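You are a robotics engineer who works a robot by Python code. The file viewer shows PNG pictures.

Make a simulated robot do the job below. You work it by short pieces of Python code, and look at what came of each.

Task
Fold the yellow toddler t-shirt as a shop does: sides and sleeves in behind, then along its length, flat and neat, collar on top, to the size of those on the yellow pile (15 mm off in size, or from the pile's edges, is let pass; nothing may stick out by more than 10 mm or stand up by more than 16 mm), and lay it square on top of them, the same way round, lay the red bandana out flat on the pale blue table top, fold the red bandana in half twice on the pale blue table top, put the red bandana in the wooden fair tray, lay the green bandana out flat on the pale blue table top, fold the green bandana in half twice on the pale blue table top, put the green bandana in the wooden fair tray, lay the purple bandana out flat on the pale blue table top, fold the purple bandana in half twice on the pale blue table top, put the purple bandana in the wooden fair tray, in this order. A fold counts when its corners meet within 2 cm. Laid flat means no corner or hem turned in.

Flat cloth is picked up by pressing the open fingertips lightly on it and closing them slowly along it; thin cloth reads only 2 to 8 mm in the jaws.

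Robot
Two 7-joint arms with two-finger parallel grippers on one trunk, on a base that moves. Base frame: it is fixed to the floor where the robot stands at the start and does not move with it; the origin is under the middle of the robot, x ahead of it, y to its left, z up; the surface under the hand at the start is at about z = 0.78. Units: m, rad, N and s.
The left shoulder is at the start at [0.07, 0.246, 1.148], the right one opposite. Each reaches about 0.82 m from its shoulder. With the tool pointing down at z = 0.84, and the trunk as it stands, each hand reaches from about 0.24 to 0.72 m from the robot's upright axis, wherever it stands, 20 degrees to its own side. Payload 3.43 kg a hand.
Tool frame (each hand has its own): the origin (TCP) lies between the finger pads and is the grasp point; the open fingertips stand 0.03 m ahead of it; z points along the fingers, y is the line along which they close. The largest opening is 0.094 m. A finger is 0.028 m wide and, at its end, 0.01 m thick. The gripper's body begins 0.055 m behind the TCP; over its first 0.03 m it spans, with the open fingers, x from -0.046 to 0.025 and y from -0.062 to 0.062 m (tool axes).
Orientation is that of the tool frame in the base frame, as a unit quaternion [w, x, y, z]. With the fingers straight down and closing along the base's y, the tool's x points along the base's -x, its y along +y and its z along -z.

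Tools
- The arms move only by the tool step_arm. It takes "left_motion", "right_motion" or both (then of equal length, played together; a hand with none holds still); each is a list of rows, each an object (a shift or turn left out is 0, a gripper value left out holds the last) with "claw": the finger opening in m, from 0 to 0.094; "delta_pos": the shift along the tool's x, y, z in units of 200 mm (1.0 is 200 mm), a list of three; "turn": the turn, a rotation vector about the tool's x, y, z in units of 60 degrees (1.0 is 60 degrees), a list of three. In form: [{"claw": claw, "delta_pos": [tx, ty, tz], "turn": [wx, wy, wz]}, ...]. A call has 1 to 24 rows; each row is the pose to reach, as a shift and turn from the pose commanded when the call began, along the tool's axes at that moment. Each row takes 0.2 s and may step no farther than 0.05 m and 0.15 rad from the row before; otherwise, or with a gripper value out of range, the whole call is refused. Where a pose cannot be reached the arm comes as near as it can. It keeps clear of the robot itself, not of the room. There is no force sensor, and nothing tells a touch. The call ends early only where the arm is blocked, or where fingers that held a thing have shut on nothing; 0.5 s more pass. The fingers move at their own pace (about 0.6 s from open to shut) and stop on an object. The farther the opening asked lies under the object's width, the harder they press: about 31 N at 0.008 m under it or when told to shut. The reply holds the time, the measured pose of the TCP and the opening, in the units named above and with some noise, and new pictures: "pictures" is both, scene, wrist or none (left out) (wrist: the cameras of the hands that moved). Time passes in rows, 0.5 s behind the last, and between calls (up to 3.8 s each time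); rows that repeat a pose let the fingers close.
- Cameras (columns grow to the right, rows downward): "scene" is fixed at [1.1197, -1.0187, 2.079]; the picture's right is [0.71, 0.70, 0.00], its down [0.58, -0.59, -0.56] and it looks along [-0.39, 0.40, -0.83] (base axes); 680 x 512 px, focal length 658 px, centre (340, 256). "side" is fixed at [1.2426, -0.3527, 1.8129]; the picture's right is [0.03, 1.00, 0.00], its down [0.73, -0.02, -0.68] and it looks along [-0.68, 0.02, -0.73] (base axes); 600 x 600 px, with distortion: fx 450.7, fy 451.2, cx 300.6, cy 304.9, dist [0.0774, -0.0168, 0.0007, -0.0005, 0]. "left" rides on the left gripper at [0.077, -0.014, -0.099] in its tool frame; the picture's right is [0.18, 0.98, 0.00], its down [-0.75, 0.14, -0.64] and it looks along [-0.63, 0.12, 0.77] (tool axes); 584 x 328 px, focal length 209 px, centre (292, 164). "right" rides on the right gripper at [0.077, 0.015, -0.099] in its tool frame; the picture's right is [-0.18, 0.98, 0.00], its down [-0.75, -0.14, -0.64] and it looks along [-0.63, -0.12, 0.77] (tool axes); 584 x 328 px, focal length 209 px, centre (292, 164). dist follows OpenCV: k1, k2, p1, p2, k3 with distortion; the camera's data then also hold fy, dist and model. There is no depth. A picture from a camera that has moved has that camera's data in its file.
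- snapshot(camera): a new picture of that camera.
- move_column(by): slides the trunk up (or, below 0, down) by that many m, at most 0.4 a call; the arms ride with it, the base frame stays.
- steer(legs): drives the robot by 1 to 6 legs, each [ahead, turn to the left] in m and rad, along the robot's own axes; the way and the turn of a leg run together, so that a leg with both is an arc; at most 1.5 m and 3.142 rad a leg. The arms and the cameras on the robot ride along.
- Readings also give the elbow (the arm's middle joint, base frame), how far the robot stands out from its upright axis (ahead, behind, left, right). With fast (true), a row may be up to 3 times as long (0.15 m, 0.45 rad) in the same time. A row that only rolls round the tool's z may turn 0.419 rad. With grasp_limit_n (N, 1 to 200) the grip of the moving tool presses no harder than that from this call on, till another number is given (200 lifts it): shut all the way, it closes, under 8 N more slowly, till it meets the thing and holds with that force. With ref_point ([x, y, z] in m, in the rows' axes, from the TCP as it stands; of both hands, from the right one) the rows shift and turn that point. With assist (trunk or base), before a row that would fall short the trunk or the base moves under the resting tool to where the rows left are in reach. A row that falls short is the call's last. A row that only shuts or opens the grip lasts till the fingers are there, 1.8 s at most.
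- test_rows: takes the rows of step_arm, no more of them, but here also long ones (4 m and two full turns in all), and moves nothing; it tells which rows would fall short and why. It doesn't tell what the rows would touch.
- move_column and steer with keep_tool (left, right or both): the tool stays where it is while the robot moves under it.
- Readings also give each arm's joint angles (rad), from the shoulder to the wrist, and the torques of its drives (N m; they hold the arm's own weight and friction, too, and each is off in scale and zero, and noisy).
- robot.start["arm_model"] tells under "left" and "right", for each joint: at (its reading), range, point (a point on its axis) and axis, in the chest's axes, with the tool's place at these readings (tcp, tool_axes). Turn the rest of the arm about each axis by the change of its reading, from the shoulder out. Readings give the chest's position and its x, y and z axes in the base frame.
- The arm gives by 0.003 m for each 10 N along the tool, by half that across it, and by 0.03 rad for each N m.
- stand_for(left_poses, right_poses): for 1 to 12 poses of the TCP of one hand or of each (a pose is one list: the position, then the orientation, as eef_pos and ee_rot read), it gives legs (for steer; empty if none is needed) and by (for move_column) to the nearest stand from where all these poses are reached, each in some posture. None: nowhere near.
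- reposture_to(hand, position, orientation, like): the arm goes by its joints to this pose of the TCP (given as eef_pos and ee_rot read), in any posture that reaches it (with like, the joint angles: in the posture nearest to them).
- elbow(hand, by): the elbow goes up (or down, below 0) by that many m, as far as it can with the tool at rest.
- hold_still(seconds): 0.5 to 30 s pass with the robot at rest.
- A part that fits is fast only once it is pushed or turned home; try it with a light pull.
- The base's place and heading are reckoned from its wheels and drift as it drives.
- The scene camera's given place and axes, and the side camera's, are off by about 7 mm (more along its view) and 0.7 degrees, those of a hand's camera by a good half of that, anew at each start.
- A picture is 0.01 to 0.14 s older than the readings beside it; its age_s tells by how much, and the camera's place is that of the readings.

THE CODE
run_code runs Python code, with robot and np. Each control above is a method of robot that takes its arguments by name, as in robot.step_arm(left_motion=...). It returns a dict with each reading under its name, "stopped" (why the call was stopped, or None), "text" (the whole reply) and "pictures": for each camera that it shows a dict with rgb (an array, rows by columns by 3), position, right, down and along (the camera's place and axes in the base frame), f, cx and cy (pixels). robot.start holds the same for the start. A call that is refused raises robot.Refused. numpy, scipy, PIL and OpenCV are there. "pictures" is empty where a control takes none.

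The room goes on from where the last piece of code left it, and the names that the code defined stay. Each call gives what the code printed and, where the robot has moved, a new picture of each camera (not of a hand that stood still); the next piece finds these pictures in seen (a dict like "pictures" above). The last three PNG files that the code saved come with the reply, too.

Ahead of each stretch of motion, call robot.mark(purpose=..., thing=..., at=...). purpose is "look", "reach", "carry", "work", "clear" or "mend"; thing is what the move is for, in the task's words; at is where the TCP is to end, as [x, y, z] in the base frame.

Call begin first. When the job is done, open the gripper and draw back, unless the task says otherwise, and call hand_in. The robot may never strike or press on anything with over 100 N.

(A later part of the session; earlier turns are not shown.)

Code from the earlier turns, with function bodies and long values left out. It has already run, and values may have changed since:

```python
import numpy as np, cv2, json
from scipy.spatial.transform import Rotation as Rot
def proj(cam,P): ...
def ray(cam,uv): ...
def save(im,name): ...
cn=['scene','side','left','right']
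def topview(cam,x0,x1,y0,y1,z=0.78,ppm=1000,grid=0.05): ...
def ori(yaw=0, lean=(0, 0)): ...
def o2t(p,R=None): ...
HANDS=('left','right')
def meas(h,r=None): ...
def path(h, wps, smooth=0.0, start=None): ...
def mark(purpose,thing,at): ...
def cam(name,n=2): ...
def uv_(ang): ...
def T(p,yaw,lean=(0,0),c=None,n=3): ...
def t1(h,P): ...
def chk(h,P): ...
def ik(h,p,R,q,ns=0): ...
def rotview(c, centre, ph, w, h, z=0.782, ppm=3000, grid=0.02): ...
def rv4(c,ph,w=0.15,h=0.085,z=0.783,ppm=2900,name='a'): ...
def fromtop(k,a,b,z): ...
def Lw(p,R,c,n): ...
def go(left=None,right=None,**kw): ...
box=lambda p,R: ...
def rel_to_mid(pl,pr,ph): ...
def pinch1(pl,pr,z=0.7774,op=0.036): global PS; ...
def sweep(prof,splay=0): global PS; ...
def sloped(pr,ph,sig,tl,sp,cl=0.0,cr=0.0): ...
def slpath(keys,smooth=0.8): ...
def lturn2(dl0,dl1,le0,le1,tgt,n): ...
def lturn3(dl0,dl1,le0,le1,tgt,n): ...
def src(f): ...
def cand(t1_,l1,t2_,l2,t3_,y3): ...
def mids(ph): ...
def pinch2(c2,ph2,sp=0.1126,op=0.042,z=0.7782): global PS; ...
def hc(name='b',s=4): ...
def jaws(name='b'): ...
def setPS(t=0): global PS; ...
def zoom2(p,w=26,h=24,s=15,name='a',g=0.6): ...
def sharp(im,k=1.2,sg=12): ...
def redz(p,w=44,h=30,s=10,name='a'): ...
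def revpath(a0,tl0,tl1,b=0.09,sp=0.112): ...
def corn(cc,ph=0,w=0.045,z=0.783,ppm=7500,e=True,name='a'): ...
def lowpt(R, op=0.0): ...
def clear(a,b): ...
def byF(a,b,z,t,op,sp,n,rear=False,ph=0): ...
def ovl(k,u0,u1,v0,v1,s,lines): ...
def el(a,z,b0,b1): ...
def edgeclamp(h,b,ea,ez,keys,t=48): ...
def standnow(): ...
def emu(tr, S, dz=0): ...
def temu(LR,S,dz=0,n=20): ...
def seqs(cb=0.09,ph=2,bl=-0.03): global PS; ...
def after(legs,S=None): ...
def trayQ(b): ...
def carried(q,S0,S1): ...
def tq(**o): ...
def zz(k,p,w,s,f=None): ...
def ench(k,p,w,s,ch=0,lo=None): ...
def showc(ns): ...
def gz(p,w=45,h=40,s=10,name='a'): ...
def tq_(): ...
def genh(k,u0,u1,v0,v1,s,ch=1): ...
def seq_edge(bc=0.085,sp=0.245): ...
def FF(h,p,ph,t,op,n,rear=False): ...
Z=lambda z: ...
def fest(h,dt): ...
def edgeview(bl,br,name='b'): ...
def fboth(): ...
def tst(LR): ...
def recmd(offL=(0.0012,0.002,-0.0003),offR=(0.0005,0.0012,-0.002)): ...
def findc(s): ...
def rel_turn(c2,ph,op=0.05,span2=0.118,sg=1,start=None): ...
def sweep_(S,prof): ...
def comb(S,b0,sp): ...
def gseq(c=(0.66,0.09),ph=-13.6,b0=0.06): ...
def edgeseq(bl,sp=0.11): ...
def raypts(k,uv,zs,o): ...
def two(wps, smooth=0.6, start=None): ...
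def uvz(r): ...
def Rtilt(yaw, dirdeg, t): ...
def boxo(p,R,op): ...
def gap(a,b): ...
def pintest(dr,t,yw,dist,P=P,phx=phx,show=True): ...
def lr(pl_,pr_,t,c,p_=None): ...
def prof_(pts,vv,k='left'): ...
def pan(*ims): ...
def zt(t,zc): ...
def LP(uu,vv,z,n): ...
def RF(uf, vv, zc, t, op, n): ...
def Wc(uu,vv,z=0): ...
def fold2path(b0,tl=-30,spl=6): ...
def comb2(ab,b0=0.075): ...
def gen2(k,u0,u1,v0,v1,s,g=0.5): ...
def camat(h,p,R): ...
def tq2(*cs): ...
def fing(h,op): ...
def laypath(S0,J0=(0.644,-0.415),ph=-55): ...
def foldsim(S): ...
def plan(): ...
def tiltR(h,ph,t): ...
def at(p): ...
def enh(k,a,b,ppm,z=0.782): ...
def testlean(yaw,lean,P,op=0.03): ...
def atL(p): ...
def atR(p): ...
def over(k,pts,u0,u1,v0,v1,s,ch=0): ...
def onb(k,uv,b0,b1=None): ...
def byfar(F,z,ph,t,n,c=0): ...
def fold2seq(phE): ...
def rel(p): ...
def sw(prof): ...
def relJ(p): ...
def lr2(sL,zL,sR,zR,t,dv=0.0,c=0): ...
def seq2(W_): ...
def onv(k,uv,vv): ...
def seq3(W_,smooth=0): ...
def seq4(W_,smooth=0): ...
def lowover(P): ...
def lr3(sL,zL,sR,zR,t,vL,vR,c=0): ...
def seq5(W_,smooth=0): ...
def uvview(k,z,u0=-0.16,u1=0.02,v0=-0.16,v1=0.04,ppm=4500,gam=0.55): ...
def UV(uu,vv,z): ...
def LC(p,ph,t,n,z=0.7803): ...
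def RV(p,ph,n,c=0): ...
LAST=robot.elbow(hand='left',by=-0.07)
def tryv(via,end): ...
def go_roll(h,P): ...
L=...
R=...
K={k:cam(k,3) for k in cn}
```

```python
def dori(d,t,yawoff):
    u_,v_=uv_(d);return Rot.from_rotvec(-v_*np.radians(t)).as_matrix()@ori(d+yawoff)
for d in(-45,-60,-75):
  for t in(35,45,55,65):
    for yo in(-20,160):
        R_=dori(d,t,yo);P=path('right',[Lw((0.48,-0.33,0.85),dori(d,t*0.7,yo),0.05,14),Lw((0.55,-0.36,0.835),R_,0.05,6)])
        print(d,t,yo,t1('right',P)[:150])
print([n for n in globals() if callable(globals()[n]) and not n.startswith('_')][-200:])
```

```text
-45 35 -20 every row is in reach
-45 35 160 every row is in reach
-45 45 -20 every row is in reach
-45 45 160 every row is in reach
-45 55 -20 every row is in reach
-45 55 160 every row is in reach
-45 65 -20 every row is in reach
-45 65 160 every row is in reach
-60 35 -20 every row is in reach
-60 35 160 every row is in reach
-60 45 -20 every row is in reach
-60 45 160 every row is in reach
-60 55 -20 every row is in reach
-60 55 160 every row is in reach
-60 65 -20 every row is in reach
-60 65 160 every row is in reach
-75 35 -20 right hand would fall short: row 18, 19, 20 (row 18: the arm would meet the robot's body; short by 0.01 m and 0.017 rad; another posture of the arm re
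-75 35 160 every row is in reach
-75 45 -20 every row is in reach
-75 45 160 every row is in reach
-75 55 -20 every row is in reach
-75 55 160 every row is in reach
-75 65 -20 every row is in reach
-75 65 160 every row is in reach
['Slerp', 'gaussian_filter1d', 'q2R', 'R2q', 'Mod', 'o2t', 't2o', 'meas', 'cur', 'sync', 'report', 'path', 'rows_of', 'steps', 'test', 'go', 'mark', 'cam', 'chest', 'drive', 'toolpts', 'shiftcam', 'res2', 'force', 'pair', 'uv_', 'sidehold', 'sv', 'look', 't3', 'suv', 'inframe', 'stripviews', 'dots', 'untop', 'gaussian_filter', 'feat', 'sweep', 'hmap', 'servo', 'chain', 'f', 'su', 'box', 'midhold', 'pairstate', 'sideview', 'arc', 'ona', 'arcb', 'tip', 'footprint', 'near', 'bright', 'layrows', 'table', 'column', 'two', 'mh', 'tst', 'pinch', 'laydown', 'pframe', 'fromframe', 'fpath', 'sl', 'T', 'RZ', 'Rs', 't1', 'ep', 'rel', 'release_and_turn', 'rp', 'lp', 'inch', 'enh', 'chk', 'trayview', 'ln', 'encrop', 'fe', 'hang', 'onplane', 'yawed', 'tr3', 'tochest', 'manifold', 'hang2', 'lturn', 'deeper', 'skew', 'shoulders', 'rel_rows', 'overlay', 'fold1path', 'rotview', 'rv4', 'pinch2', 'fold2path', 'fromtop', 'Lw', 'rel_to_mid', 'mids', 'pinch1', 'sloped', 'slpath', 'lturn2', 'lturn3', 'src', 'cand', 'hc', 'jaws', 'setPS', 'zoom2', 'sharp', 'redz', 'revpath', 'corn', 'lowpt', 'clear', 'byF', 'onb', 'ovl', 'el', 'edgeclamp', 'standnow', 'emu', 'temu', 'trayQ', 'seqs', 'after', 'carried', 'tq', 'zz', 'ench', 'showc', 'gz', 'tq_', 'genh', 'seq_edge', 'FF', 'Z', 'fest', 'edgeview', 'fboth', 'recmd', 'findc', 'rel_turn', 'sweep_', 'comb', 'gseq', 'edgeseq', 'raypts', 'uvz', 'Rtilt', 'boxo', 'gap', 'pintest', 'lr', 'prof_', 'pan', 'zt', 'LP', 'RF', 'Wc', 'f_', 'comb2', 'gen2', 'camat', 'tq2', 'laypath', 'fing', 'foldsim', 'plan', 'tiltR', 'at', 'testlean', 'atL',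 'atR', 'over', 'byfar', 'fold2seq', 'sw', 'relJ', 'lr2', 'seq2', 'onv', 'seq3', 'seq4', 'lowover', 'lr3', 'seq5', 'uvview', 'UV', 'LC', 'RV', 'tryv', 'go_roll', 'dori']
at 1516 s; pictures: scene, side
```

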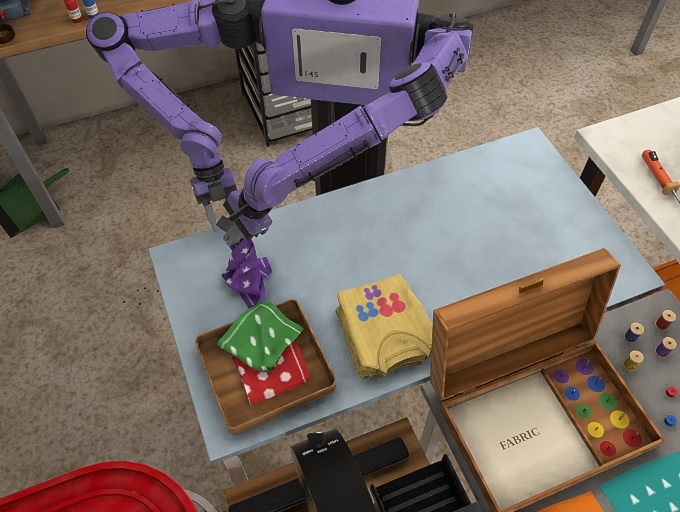

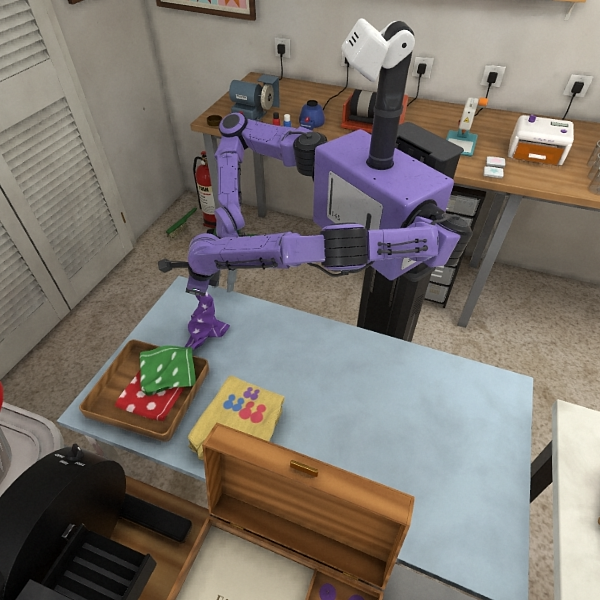

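```python
for f_n in ['edgeclamp','edgeseq','seq_edge','fold1path','fold2path','fold2seq','foldsim','emu','temu','manifold','lr2','lr3','go_roll','pinch1','pinch2','laydown','laypath','atL','atR','tryv','shoulders']:
    try: print(src(globals()[f_n]))
    except Exception as e: print(f_n,e)
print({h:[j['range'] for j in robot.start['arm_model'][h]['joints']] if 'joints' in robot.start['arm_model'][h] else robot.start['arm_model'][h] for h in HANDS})
```

```text
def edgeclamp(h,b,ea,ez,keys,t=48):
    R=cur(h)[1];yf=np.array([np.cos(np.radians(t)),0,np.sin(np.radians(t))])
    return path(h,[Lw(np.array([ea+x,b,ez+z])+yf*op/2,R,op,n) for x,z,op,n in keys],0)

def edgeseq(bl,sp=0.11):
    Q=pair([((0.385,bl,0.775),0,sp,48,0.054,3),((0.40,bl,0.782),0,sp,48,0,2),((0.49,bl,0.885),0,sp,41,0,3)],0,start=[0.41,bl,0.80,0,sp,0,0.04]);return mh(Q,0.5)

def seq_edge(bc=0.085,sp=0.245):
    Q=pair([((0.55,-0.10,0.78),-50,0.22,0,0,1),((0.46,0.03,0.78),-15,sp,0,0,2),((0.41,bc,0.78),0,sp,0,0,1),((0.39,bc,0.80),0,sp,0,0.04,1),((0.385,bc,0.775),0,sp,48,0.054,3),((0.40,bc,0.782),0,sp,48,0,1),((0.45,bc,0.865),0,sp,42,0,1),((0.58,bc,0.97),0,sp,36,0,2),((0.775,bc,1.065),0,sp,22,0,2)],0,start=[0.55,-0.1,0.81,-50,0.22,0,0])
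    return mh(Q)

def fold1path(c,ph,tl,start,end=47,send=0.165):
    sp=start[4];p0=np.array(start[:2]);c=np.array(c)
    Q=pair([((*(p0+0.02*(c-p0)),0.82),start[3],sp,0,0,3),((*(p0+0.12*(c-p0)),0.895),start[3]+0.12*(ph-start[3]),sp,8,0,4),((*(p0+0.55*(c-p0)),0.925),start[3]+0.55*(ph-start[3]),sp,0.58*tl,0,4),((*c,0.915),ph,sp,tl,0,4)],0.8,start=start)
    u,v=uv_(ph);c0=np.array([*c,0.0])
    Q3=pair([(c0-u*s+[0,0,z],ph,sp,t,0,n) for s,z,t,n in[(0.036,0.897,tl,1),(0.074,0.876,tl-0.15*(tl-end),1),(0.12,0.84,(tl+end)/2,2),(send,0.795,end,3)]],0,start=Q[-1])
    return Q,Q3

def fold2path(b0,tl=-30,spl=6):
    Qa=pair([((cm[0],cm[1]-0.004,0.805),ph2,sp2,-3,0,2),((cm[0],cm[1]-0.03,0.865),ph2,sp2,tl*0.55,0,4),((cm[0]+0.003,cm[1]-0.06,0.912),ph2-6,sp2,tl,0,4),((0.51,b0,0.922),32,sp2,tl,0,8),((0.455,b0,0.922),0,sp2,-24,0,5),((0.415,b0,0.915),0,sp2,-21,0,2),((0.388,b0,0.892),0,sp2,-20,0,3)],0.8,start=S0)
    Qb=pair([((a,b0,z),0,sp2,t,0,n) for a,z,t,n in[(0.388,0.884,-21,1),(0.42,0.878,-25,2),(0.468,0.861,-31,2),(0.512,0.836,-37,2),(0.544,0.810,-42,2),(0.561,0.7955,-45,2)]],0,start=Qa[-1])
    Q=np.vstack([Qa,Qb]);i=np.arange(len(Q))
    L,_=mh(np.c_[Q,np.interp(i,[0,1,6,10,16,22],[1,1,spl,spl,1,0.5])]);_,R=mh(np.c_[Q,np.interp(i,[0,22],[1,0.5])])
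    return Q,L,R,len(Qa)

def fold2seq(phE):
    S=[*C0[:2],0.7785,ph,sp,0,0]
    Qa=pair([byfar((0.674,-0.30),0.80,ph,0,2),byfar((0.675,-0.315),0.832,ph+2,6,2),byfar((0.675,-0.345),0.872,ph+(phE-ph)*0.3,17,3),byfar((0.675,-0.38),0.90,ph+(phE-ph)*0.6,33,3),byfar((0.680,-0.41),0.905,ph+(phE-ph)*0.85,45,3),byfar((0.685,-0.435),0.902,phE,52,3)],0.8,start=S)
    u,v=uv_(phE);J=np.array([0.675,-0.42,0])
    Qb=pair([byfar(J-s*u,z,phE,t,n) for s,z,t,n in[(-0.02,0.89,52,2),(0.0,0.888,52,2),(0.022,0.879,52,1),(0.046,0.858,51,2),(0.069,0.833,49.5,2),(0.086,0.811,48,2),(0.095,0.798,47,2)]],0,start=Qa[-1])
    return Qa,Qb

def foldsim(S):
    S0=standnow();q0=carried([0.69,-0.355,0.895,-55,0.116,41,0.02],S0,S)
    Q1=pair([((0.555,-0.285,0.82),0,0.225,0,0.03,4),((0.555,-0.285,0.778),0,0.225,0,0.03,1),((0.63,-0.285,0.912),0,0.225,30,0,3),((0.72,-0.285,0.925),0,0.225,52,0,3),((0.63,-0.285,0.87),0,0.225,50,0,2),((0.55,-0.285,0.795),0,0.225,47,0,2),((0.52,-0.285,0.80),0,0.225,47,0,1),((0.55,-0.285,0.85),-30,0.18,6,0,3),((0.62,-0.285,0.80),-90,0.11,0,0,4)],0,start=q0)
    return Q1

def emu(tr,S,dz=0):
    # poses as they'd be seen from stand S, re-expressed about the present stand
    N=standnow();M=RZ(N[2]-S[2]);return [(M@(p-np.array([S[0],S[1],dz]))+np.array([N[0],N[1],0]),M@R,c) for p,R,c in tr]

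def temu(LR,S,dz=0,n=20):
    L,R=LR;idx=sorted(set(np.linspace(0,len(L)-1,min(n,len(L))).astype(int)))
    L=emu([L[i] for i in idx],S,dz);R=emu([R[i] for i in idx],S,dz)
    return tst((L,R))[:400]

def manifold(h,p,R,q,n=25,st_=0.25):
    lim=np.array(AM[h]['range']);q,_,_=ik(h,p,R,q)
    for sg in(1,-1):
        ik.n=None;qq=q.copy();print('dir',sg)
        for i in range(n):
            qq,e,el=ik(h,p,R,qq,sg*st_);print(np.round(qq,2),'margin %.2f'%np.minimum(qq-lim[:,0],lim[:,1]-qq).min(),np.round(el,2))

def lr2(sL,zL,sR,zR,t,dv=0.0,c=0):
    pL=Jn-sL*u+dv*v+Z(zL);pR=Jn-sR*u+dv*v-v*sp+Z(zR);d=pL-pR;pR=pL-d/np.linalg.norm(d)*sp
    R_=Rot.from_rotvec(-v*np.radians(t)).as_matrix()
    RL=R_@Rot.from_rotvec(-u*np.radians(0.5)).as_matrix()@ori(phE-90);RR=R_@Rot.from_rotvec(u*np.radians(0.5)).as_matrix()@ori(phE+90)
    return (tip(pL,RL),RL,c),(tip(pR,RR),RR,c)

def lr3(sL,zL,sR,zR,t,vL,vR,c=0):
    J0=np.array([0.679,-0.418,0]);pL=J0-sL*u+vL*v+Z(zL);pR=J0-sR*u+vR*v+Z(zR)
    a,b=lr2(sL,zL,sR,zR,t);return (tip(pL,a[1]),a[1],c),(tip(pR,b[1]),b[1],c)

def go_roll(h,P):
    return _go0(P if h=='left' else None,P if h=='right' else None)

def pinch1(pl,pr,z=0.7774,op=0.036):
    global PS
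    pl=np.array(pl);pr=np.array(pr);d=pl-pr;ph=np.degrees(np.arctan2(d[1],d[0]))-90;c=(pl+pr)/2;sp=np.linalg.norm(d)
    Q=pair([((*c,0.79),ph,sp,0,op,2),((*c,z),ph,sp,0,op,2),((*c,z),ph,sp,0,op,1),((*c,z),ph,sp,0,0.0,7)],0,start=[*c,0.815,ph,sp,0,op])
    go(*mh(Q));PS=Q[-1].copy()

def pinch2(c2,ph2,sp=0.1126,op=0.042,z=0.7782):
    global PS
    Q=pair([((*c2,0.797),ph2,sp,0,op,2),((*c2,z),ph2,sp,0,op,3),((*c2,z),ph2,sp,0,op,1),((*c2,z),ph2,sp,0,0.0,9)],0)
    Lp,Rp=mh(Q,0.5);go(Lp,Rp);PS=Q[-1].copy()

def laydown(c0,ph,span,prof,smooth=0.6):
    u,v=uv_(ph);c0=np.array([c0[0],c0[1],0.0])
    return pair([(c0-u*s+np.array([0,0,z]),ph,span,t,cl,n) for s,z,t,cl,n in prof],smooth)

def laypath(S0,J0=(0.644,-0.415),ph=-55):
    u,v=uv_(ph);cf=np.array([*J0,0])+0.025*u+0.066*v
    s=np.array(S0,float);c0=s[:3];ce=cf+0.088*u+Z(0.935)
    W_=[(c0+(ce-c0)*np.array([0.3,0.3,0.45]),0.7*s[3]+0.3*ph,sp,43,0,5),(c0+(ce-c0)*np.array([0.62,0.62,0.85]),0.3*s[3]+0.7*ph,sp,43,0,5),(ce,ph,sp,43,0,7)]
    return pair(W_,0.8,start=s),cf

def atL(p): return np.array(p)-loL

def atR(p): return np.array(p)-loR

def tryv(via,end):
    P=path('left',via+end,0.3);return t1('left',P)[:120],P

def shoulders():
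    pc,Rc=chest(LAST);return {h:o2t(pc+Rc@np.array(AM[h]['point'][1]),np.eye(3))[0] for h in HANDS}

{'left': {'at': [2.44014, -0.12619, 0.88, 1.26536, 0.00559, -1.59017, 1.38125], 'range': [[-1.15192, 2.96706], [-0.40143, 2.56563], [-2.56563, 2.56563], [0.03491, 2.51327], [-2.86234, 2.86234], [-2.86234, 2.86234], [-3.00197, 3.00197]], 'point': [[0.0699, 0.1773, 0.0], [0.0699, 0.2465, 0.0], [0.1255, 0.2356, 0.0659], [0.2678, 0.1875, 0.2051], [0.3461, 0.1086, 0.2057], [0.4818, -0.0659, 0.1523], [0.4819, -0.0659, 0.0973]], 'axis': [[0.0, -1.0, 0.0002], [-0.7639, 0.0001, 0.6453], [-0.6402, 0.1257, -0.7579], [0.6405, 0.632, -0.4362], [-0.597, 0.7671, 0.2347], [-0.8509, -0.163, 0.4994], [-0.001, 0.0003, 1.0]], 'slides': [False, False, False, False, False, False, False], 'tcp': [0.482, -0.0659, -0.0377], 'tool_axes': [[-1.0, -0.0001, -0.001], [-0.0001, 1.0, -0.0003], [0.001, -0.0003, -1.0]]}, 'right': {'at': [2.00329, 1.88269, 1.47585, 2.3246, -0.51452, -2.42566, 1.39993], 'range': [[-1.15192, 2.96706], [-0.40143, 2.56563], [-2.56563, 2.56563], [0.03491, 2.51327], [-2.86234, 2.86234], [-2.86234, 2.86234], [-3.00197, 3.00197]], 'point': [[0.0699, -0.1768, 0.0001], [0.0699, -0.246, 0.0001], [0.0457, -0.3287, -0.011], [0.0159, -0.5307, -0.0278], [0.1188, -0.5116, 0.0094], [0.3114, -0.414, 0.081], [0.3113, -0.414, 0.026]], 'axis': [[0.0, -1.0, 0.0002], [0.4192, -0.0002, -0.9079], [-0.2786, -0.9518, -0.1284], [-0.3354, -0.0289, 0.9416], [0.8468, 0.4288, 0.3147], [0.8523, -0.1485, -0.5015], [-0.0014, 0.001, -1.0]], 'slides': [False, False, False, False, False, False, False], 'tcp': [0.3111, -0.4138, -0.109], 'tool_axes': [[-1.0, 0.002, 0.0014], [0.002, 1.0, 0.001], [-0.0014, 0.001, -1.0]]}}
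at 1516 s; pictures: none, as the robot has not moved
```

```python
L=path('left',[T((0.585,-0.41,0.985),108,(-2,-25),None,5),T((0.598,-0.405,1.022),108,(4,-25),None,5),T((0.598,-0.405,1.022),108,(4,-25),None,4)],0.7)
RG=dori(-72,62,0)
R=path('right',[Lw((0.455,-0.34,0.85),dori(-35,40,0),0.05,7),Lw((0.525,-0.285,0.855),RG,0.05,7)],0.8)
print(tst((L,R)),[gap(a,b) for a,b in zip(L,R)],chk('right',R),[round(boxo(*r)[:,2].min(),3) for r in R])
```

```text
right hand would fall short: row 5, 6, 7, 12 (row 5: joint 4 at its end (1 is at the shoulder); short by 0.005 m and 0.035 rad; another posture of the arm reaches the last pose; with assist the robot looks for a place from which the rows are in reach) [0.092, 0.097, 0.104, 0.111, 0.119, 0.128, 0.135, 0.143, 0.15, 0.158, 0.165, 0.171, 0.177, 0.181] [0.015 0.107] [0.822, 0.825, 0.828, 0.831, 0.834, 0.837, 0.84, 0.84, 0.84, 0.84, 0.84, 0.841, 0.842, 0.837]
at 1516 s; pictures: scene, side
```

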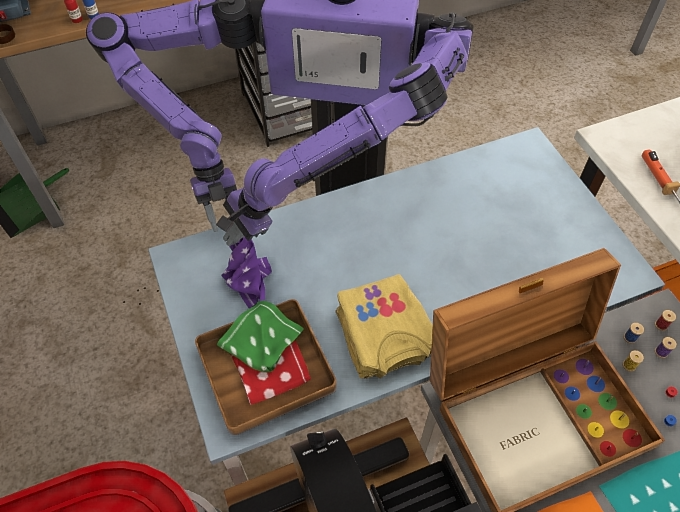

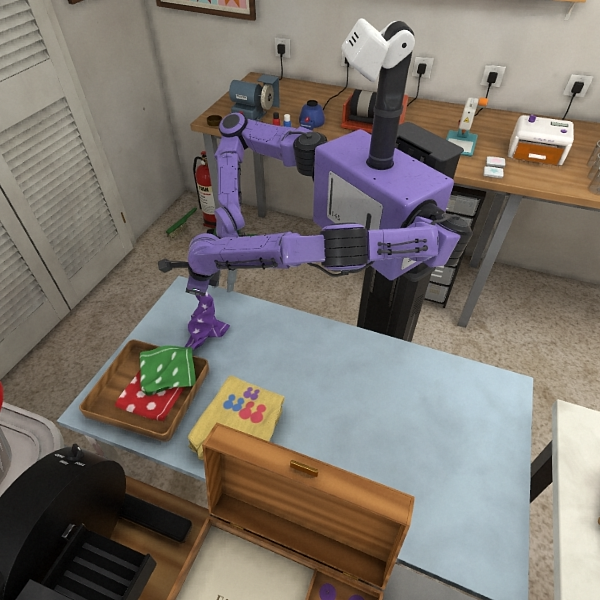

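```python
R=path('right',[Lw((0.468,-0.34,0.845),dori(-45,33,15),0.05,7),Lw((0.532,-0.285,0.853),dori(-76,60,0),0.05,7)],0.8)
t_=tst((L,R));print(t_,[gap(a,b) for a,b in zip(L,R)],chk('right',R))
if t_.startswith('every'):
    mark('reach','purple bandana',R[-1][0])
    go(L,R)
    K={k:cam(k,3) for k in cn}
    save(pan(gen2('side',170,270,255,355,9,0.7),gen2('scene',215,315,195,305,8,0.7)),'a')
    save(pan(gen2('left',205,385,50,190,5,0.7),gen2('right',190,400,20,210,5,0.7)),'b')
```

```text
every row is in reach [0.088, 0.09, 0.093, 0.098, 0.103, 0.108, 0.112, 0.122, 0.133, 0.144, 0.155, 0.165, 0.174, 0.175] [0.014 0.126]
left at [ 0.5962 -0.3924  1.0498] off mm [ 0.3 -0.1  0.7] rot [ 0.    -0.004  0.01 ] grip 0.002 q [ 2.25 -0.1   0.94  1.29  2.13  0.95  0.09]
right at [ 0.5267 -0.2592  0.8674] off mm [ 1.   0.6 -0.6] rot [-0.003 -0.003 -0.008] grip 0.0502 q [ 0.28  0.02  2.08  1.83 -2.74 -2.86  2.69]
at 1521 s; pictures: scene, right, left, side, a.png, b.png
```

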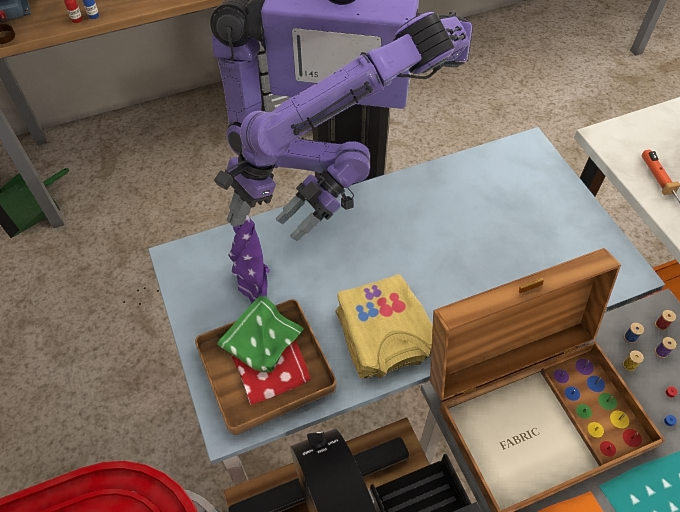

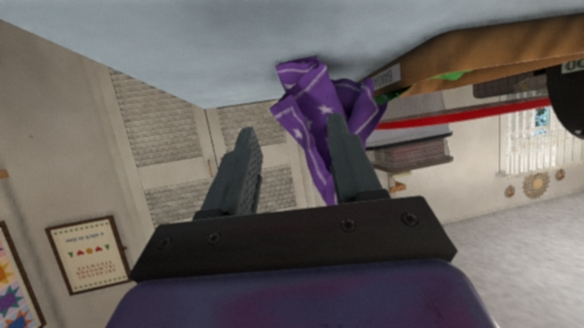

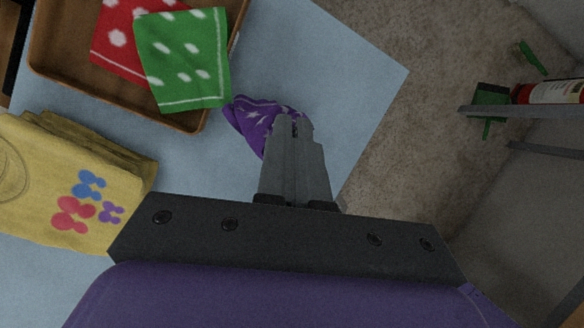

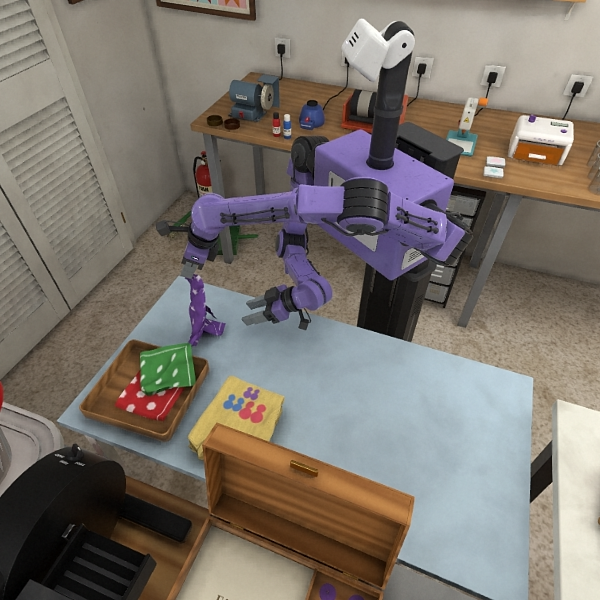

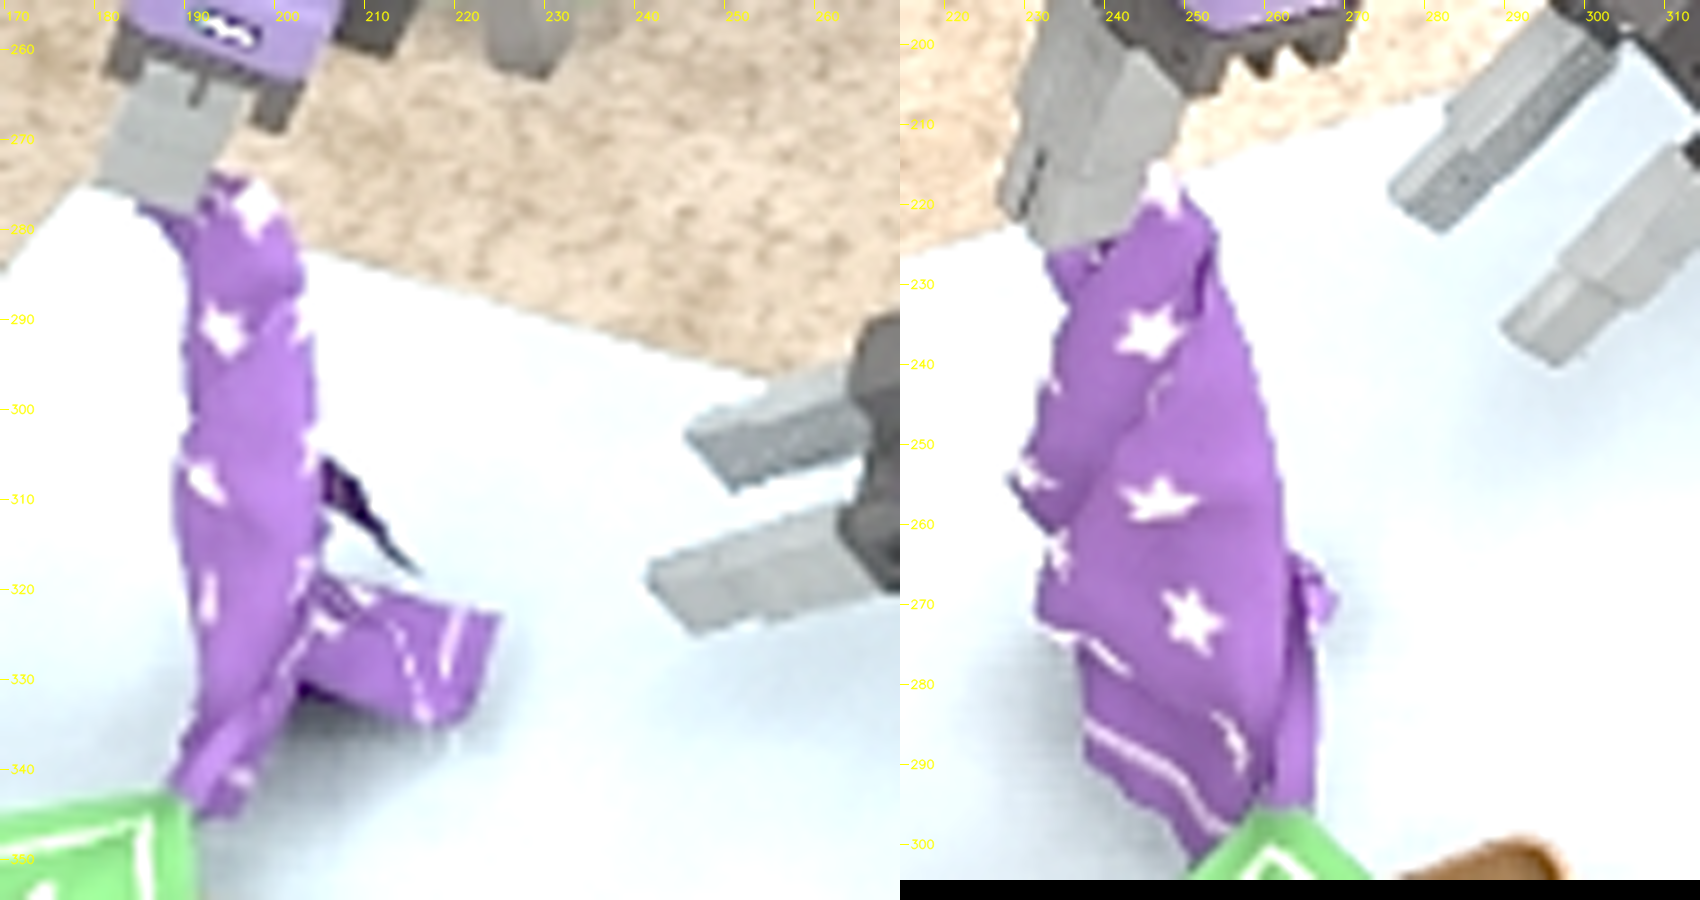

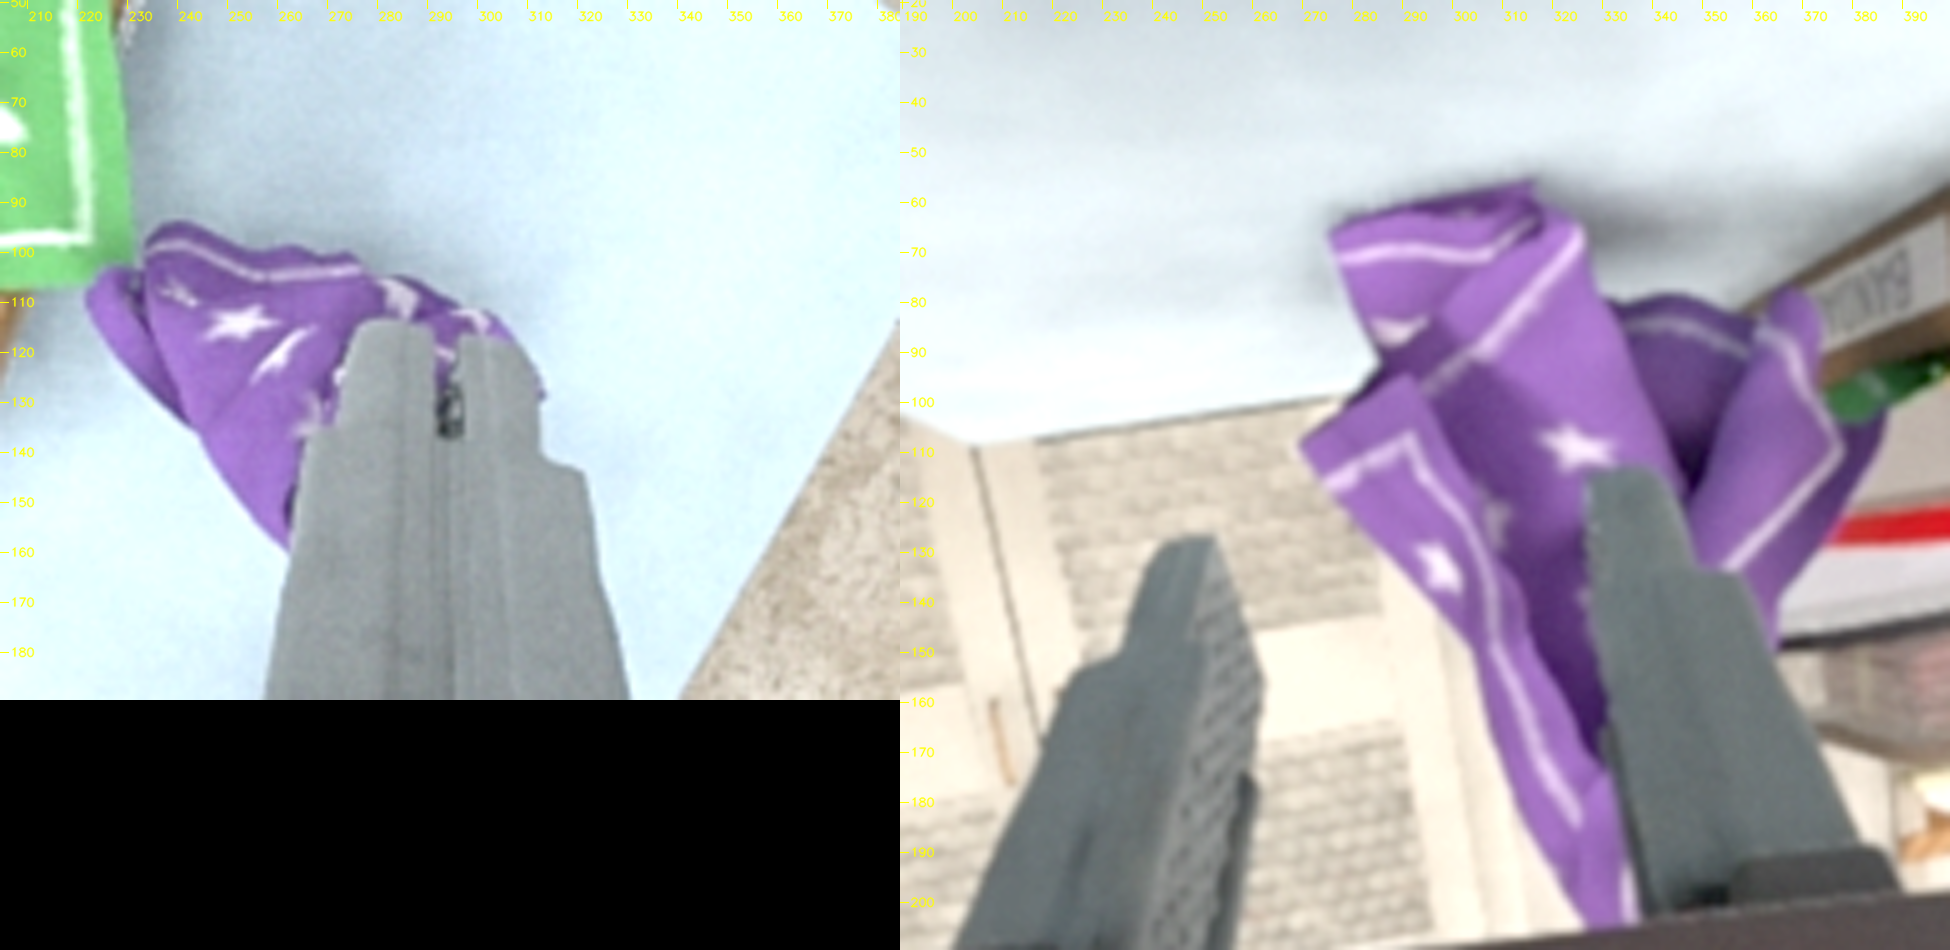

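```python
print('Pc',tq(side=(216,318.5),right=(291.5,94)))
print('end',tq(side=(205.7,305.5),right=(269,108)),tq(left=(313.5,128.5),right=(269,108)))
print('edge',tq(side=(208,307.5),right=(306,124)),tq(side=(207,306),right=(314,140)))
print([k for k in LAST.keys()])
print({k:o2t(np.array(LAST[k]),np.eye(3))[0] for k in LAST if 'elbow' in k})
for uv in [(291.5,107),(297,151),(306,124),(314,140)]:
    r=ray(K['right'],np.array(uv,float));r/=np.linalg.norm(r);print(uv,[np.round(K['right']['position']+r*d,3) for d in (0.22,0.235,0.25)])
print(K['right']['position'])
```

```text
Pc (array([ 0.5534, -0.3749,  0.8098]), [0.9, 0.9])
end (array([ 0.5269, -0.423 ,  0.8171]), [2.9, 2.9]) (array([ 0.5291, -0.4193,  0.8156]), [0.1, 0.1])
edge (array([ 0.5627, -0.3905,  0.8497]), [8.4, 8.4]) (array([ 0.5705, -0.386 ,  0.8689]), [6.3, 6.3])
['stopped', 'text', 't', 'left_eef_pos', 'left_ee_rot', 'left_grip_width', 'left_joint angles', 'left_joint torques', 'left_elbow', 'right_eef_pos', 'right_ee_rot', 'right_grip_width', 'right_joint angles', 'right_joint torques', 'right_elbow', "left joints allow a turn about the tool's z of", "right joints allow a turn about the tool's z of", 'trunk travel left (down, up)', 'robot x, y, heading', 'stands out', 'chest position', 'chest axes', 'pictures']
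{'left_elbow': array([0.55475482, 0.01209438, 1.305     ]), 'right_elbow': array([ 0.21846081, -0.27351259,  0.865     ])}
(291.5, 107) [array([ 0.548, -0.349,  0.826]), array([ 0.55 , -0.364,  0.824]), array([ 0.553, -0.379,  0.823])]
(297, 151) [array([ 0.547, -0.35 ,  0.871]), array([ 0.549, -0.364,  0.873]), array([ 0.551, -0.379,  0.874])]
(306, 124) [array([ 0.56 , -0.348,  0.845]), array([ 0.563, -0.363,  0.845]), array([ 0.566, -0.378,  0.844])]
(314, 140) [array([ 0.566, -0.347,  0.862]), array([ 0.569, -0.361,  0.863]), array([ 0.573, -0.376,  0.864])]
[ 0.51357609 -0.13322269  0.84959692]
at 1521 s; pictures: none, as the robot has not moved
```

```python
RG=dori(-80,60,0)
R=path('right',[Lw((0.548,-0.35,0.835),RG,0.046,4),Lw((0.551,-0.399,0.829),RG,0.044,4)],0.5)
t_=t1('right',R);print(t_)
if t_.startswith('every'):
    mark('reach','purple bandana',R[-1][0])
    go(None,R)
    K={k:cam(k,3) for k in cn}
    save(pan(gen2('side',180,260,285,345,11,0.7),gen2('right',200,380,40,210,5,0.7)),'a')
```

```text
every row is in reach
right at [ 0.5474 -0.373   0.8441] off mm [0.9 0.4 0.1] rot [-0.002 -0.003  0.001] grip 0.0444 q [ 0.48  0.27  2.13  1.77 -2.62 -2.59  2.61]
at 1523 s; pictures: scene, right, side, a.png
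```

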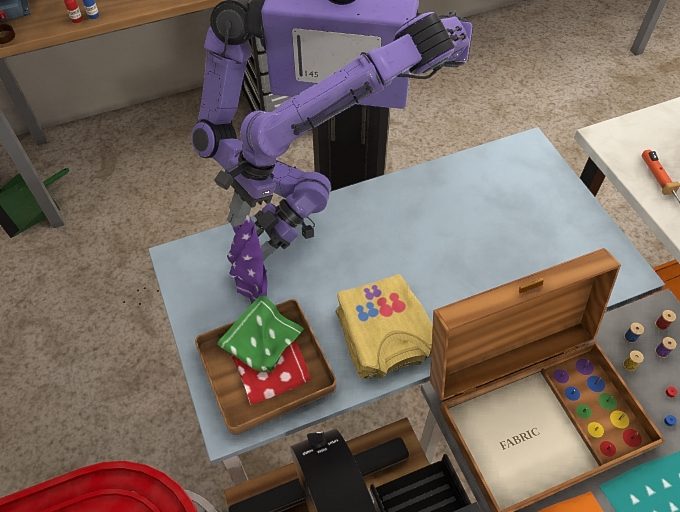

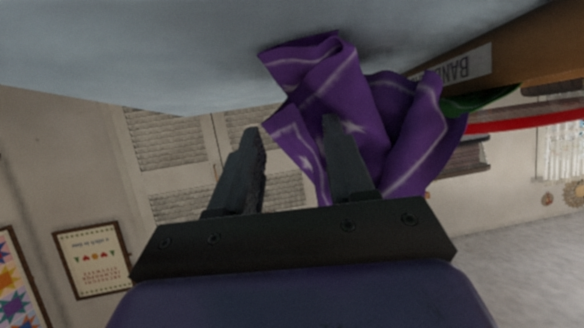

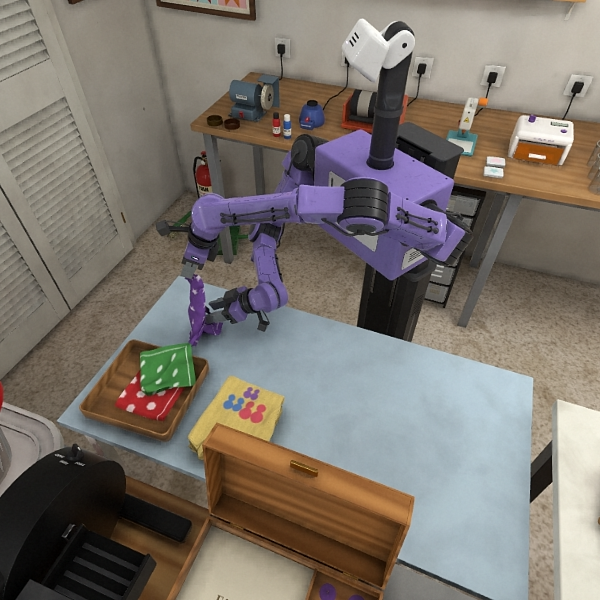

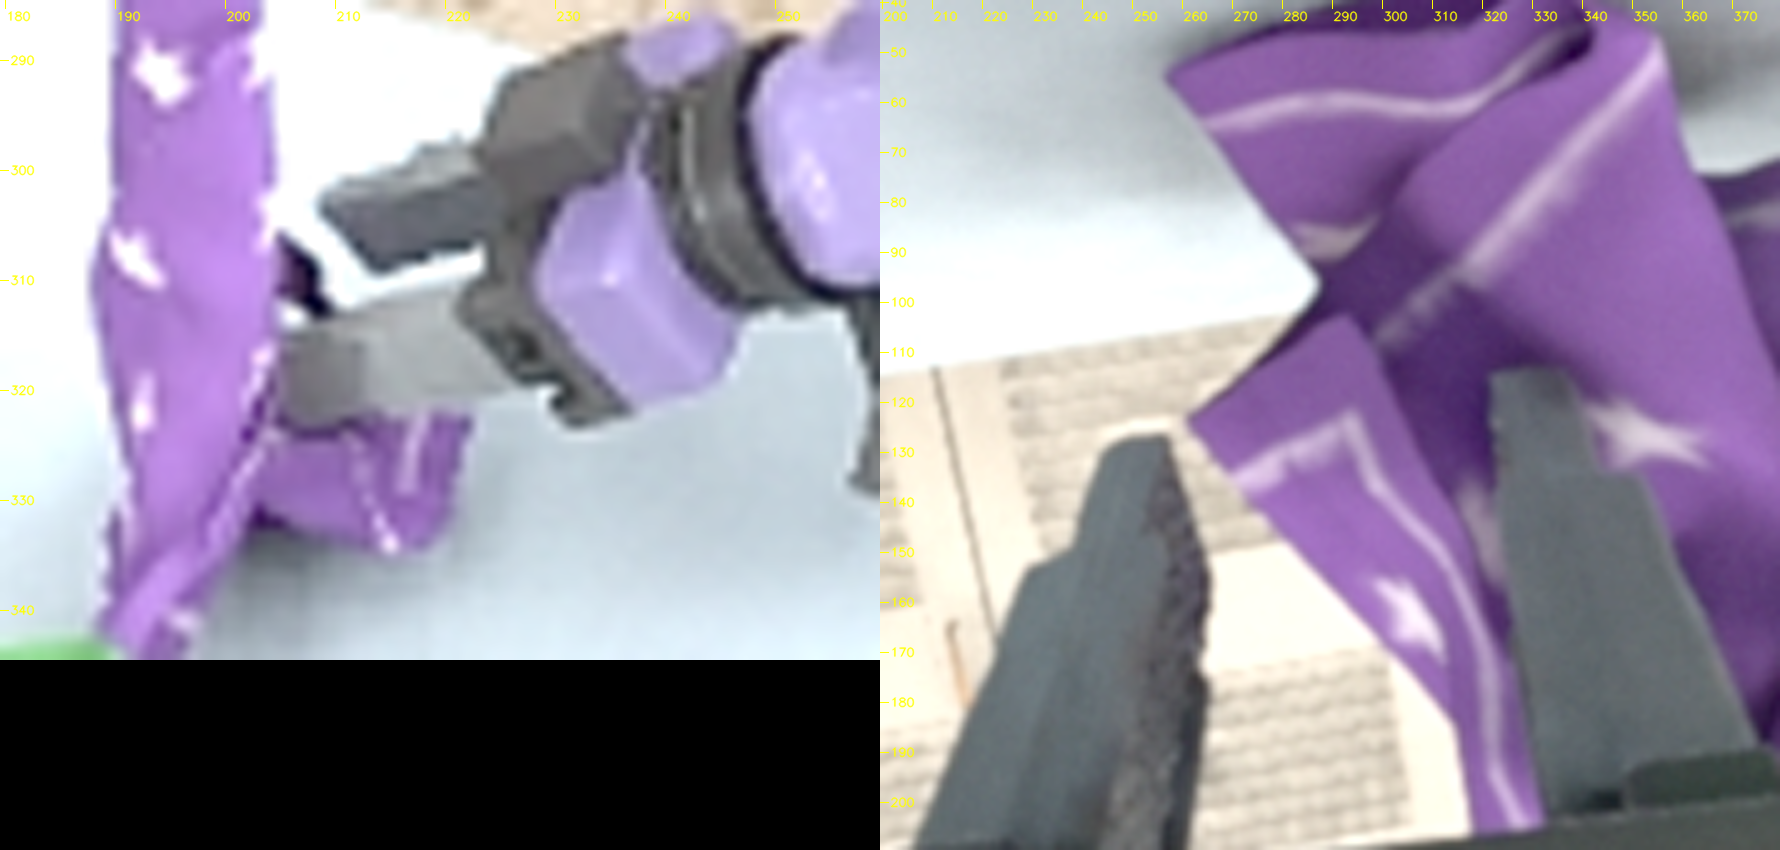

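```python
print(proj(K['right'],np.array([[0.5534,-0.3749,0.8098],[0.529,-0.4193,0.8156]])))
print(tq(side=(205.7,305.5),right=(261,123)))
p_,R_=meas('right')
for uv in [(293,102.5),(294,122),(312,150),(318,170)]:
    r=ray(K['right'],np.array(uv,float));r/=np.linalg.norm(r);print(uv,[np.round(K['right']['position']+r*d,3) for d in (0.125,0.135,0.145)],np.round(R_.T@(K['right']['position']+r*0.135-p_),3))
```

```text
[[289.69202299 103.15473694]
 [256.93775445 123.02167867]]
(array([ 0.5289, -0.4225,  0.8182]), [3.9, 3.9])
(293, 102.5) [array([ 0.555, -0.37 ,  0.81 ]), array([ 0.556, -0.38 ,  0.809]), array([ 0.557, -0.39 ,  0.808])] [0.026 0.007 0.025]
(294, 122) [array([ 0.554, -0.371,  0.821]), array([ 0.555, -0.381,  0.821]), array([ 0.556, -0.391,  0.82 ])] [0.016 0.006 0.02 ]
(312, 150) [array([ 0.562, -0.37 ,  0.839]), array([ 0.564, -0.38 ,  0.84 ]), array([ 0.565, -0.389,  0.841])] [-0.001  0.015  0.01 ]
(318, 170) [array([ 0.563, -0.368,  0.851]), array([ 0.565, -0.377,  0.853]), array([ 0.567, -0.387,  0.855])] [-0.011  0.017  0.002]
at 1523 s; pictures: none, as the robot has not moved
```

```python
R=path('right',[Lw((0.553,-0.404,0.826),RG,0.03,2),Lw((0.553,-0.404,0.826),RG,0.0,4),Lw((0.553,-0.404,0.826),RG,0.0,1)],0)
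go(None,R)
K={k:cam(k,3) for k in cn}
save(pan(gen2('side',180,260,285,345,11,0.7),gen2('right',200,380,40,210,5,0.7)),'a')
print(src(ik))
```

```text
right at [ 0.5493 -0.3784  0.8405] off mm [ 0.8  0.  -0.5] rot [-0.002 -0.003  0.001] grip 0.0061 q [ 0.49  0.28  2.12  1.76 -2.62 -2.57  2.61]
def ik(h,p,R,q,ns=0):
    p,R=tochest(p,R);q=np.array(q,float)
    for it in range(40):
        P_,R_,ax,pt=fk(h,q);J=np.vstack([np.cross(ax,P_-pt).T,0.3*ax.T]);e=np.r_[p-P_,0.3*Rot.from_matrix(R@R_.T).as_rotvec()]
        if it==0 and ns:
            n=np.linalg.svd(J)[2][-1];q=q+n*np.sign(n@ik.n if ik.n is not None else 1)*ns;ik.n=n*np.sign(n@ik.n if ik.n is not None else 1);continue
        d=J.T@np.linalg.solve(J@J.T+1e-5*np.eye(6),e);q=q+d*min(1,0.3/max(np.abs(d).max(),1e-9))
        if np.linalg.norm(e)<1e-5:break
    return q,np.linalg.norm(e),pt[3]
at 1540 s; pictures: scene, right, side, a.png
```

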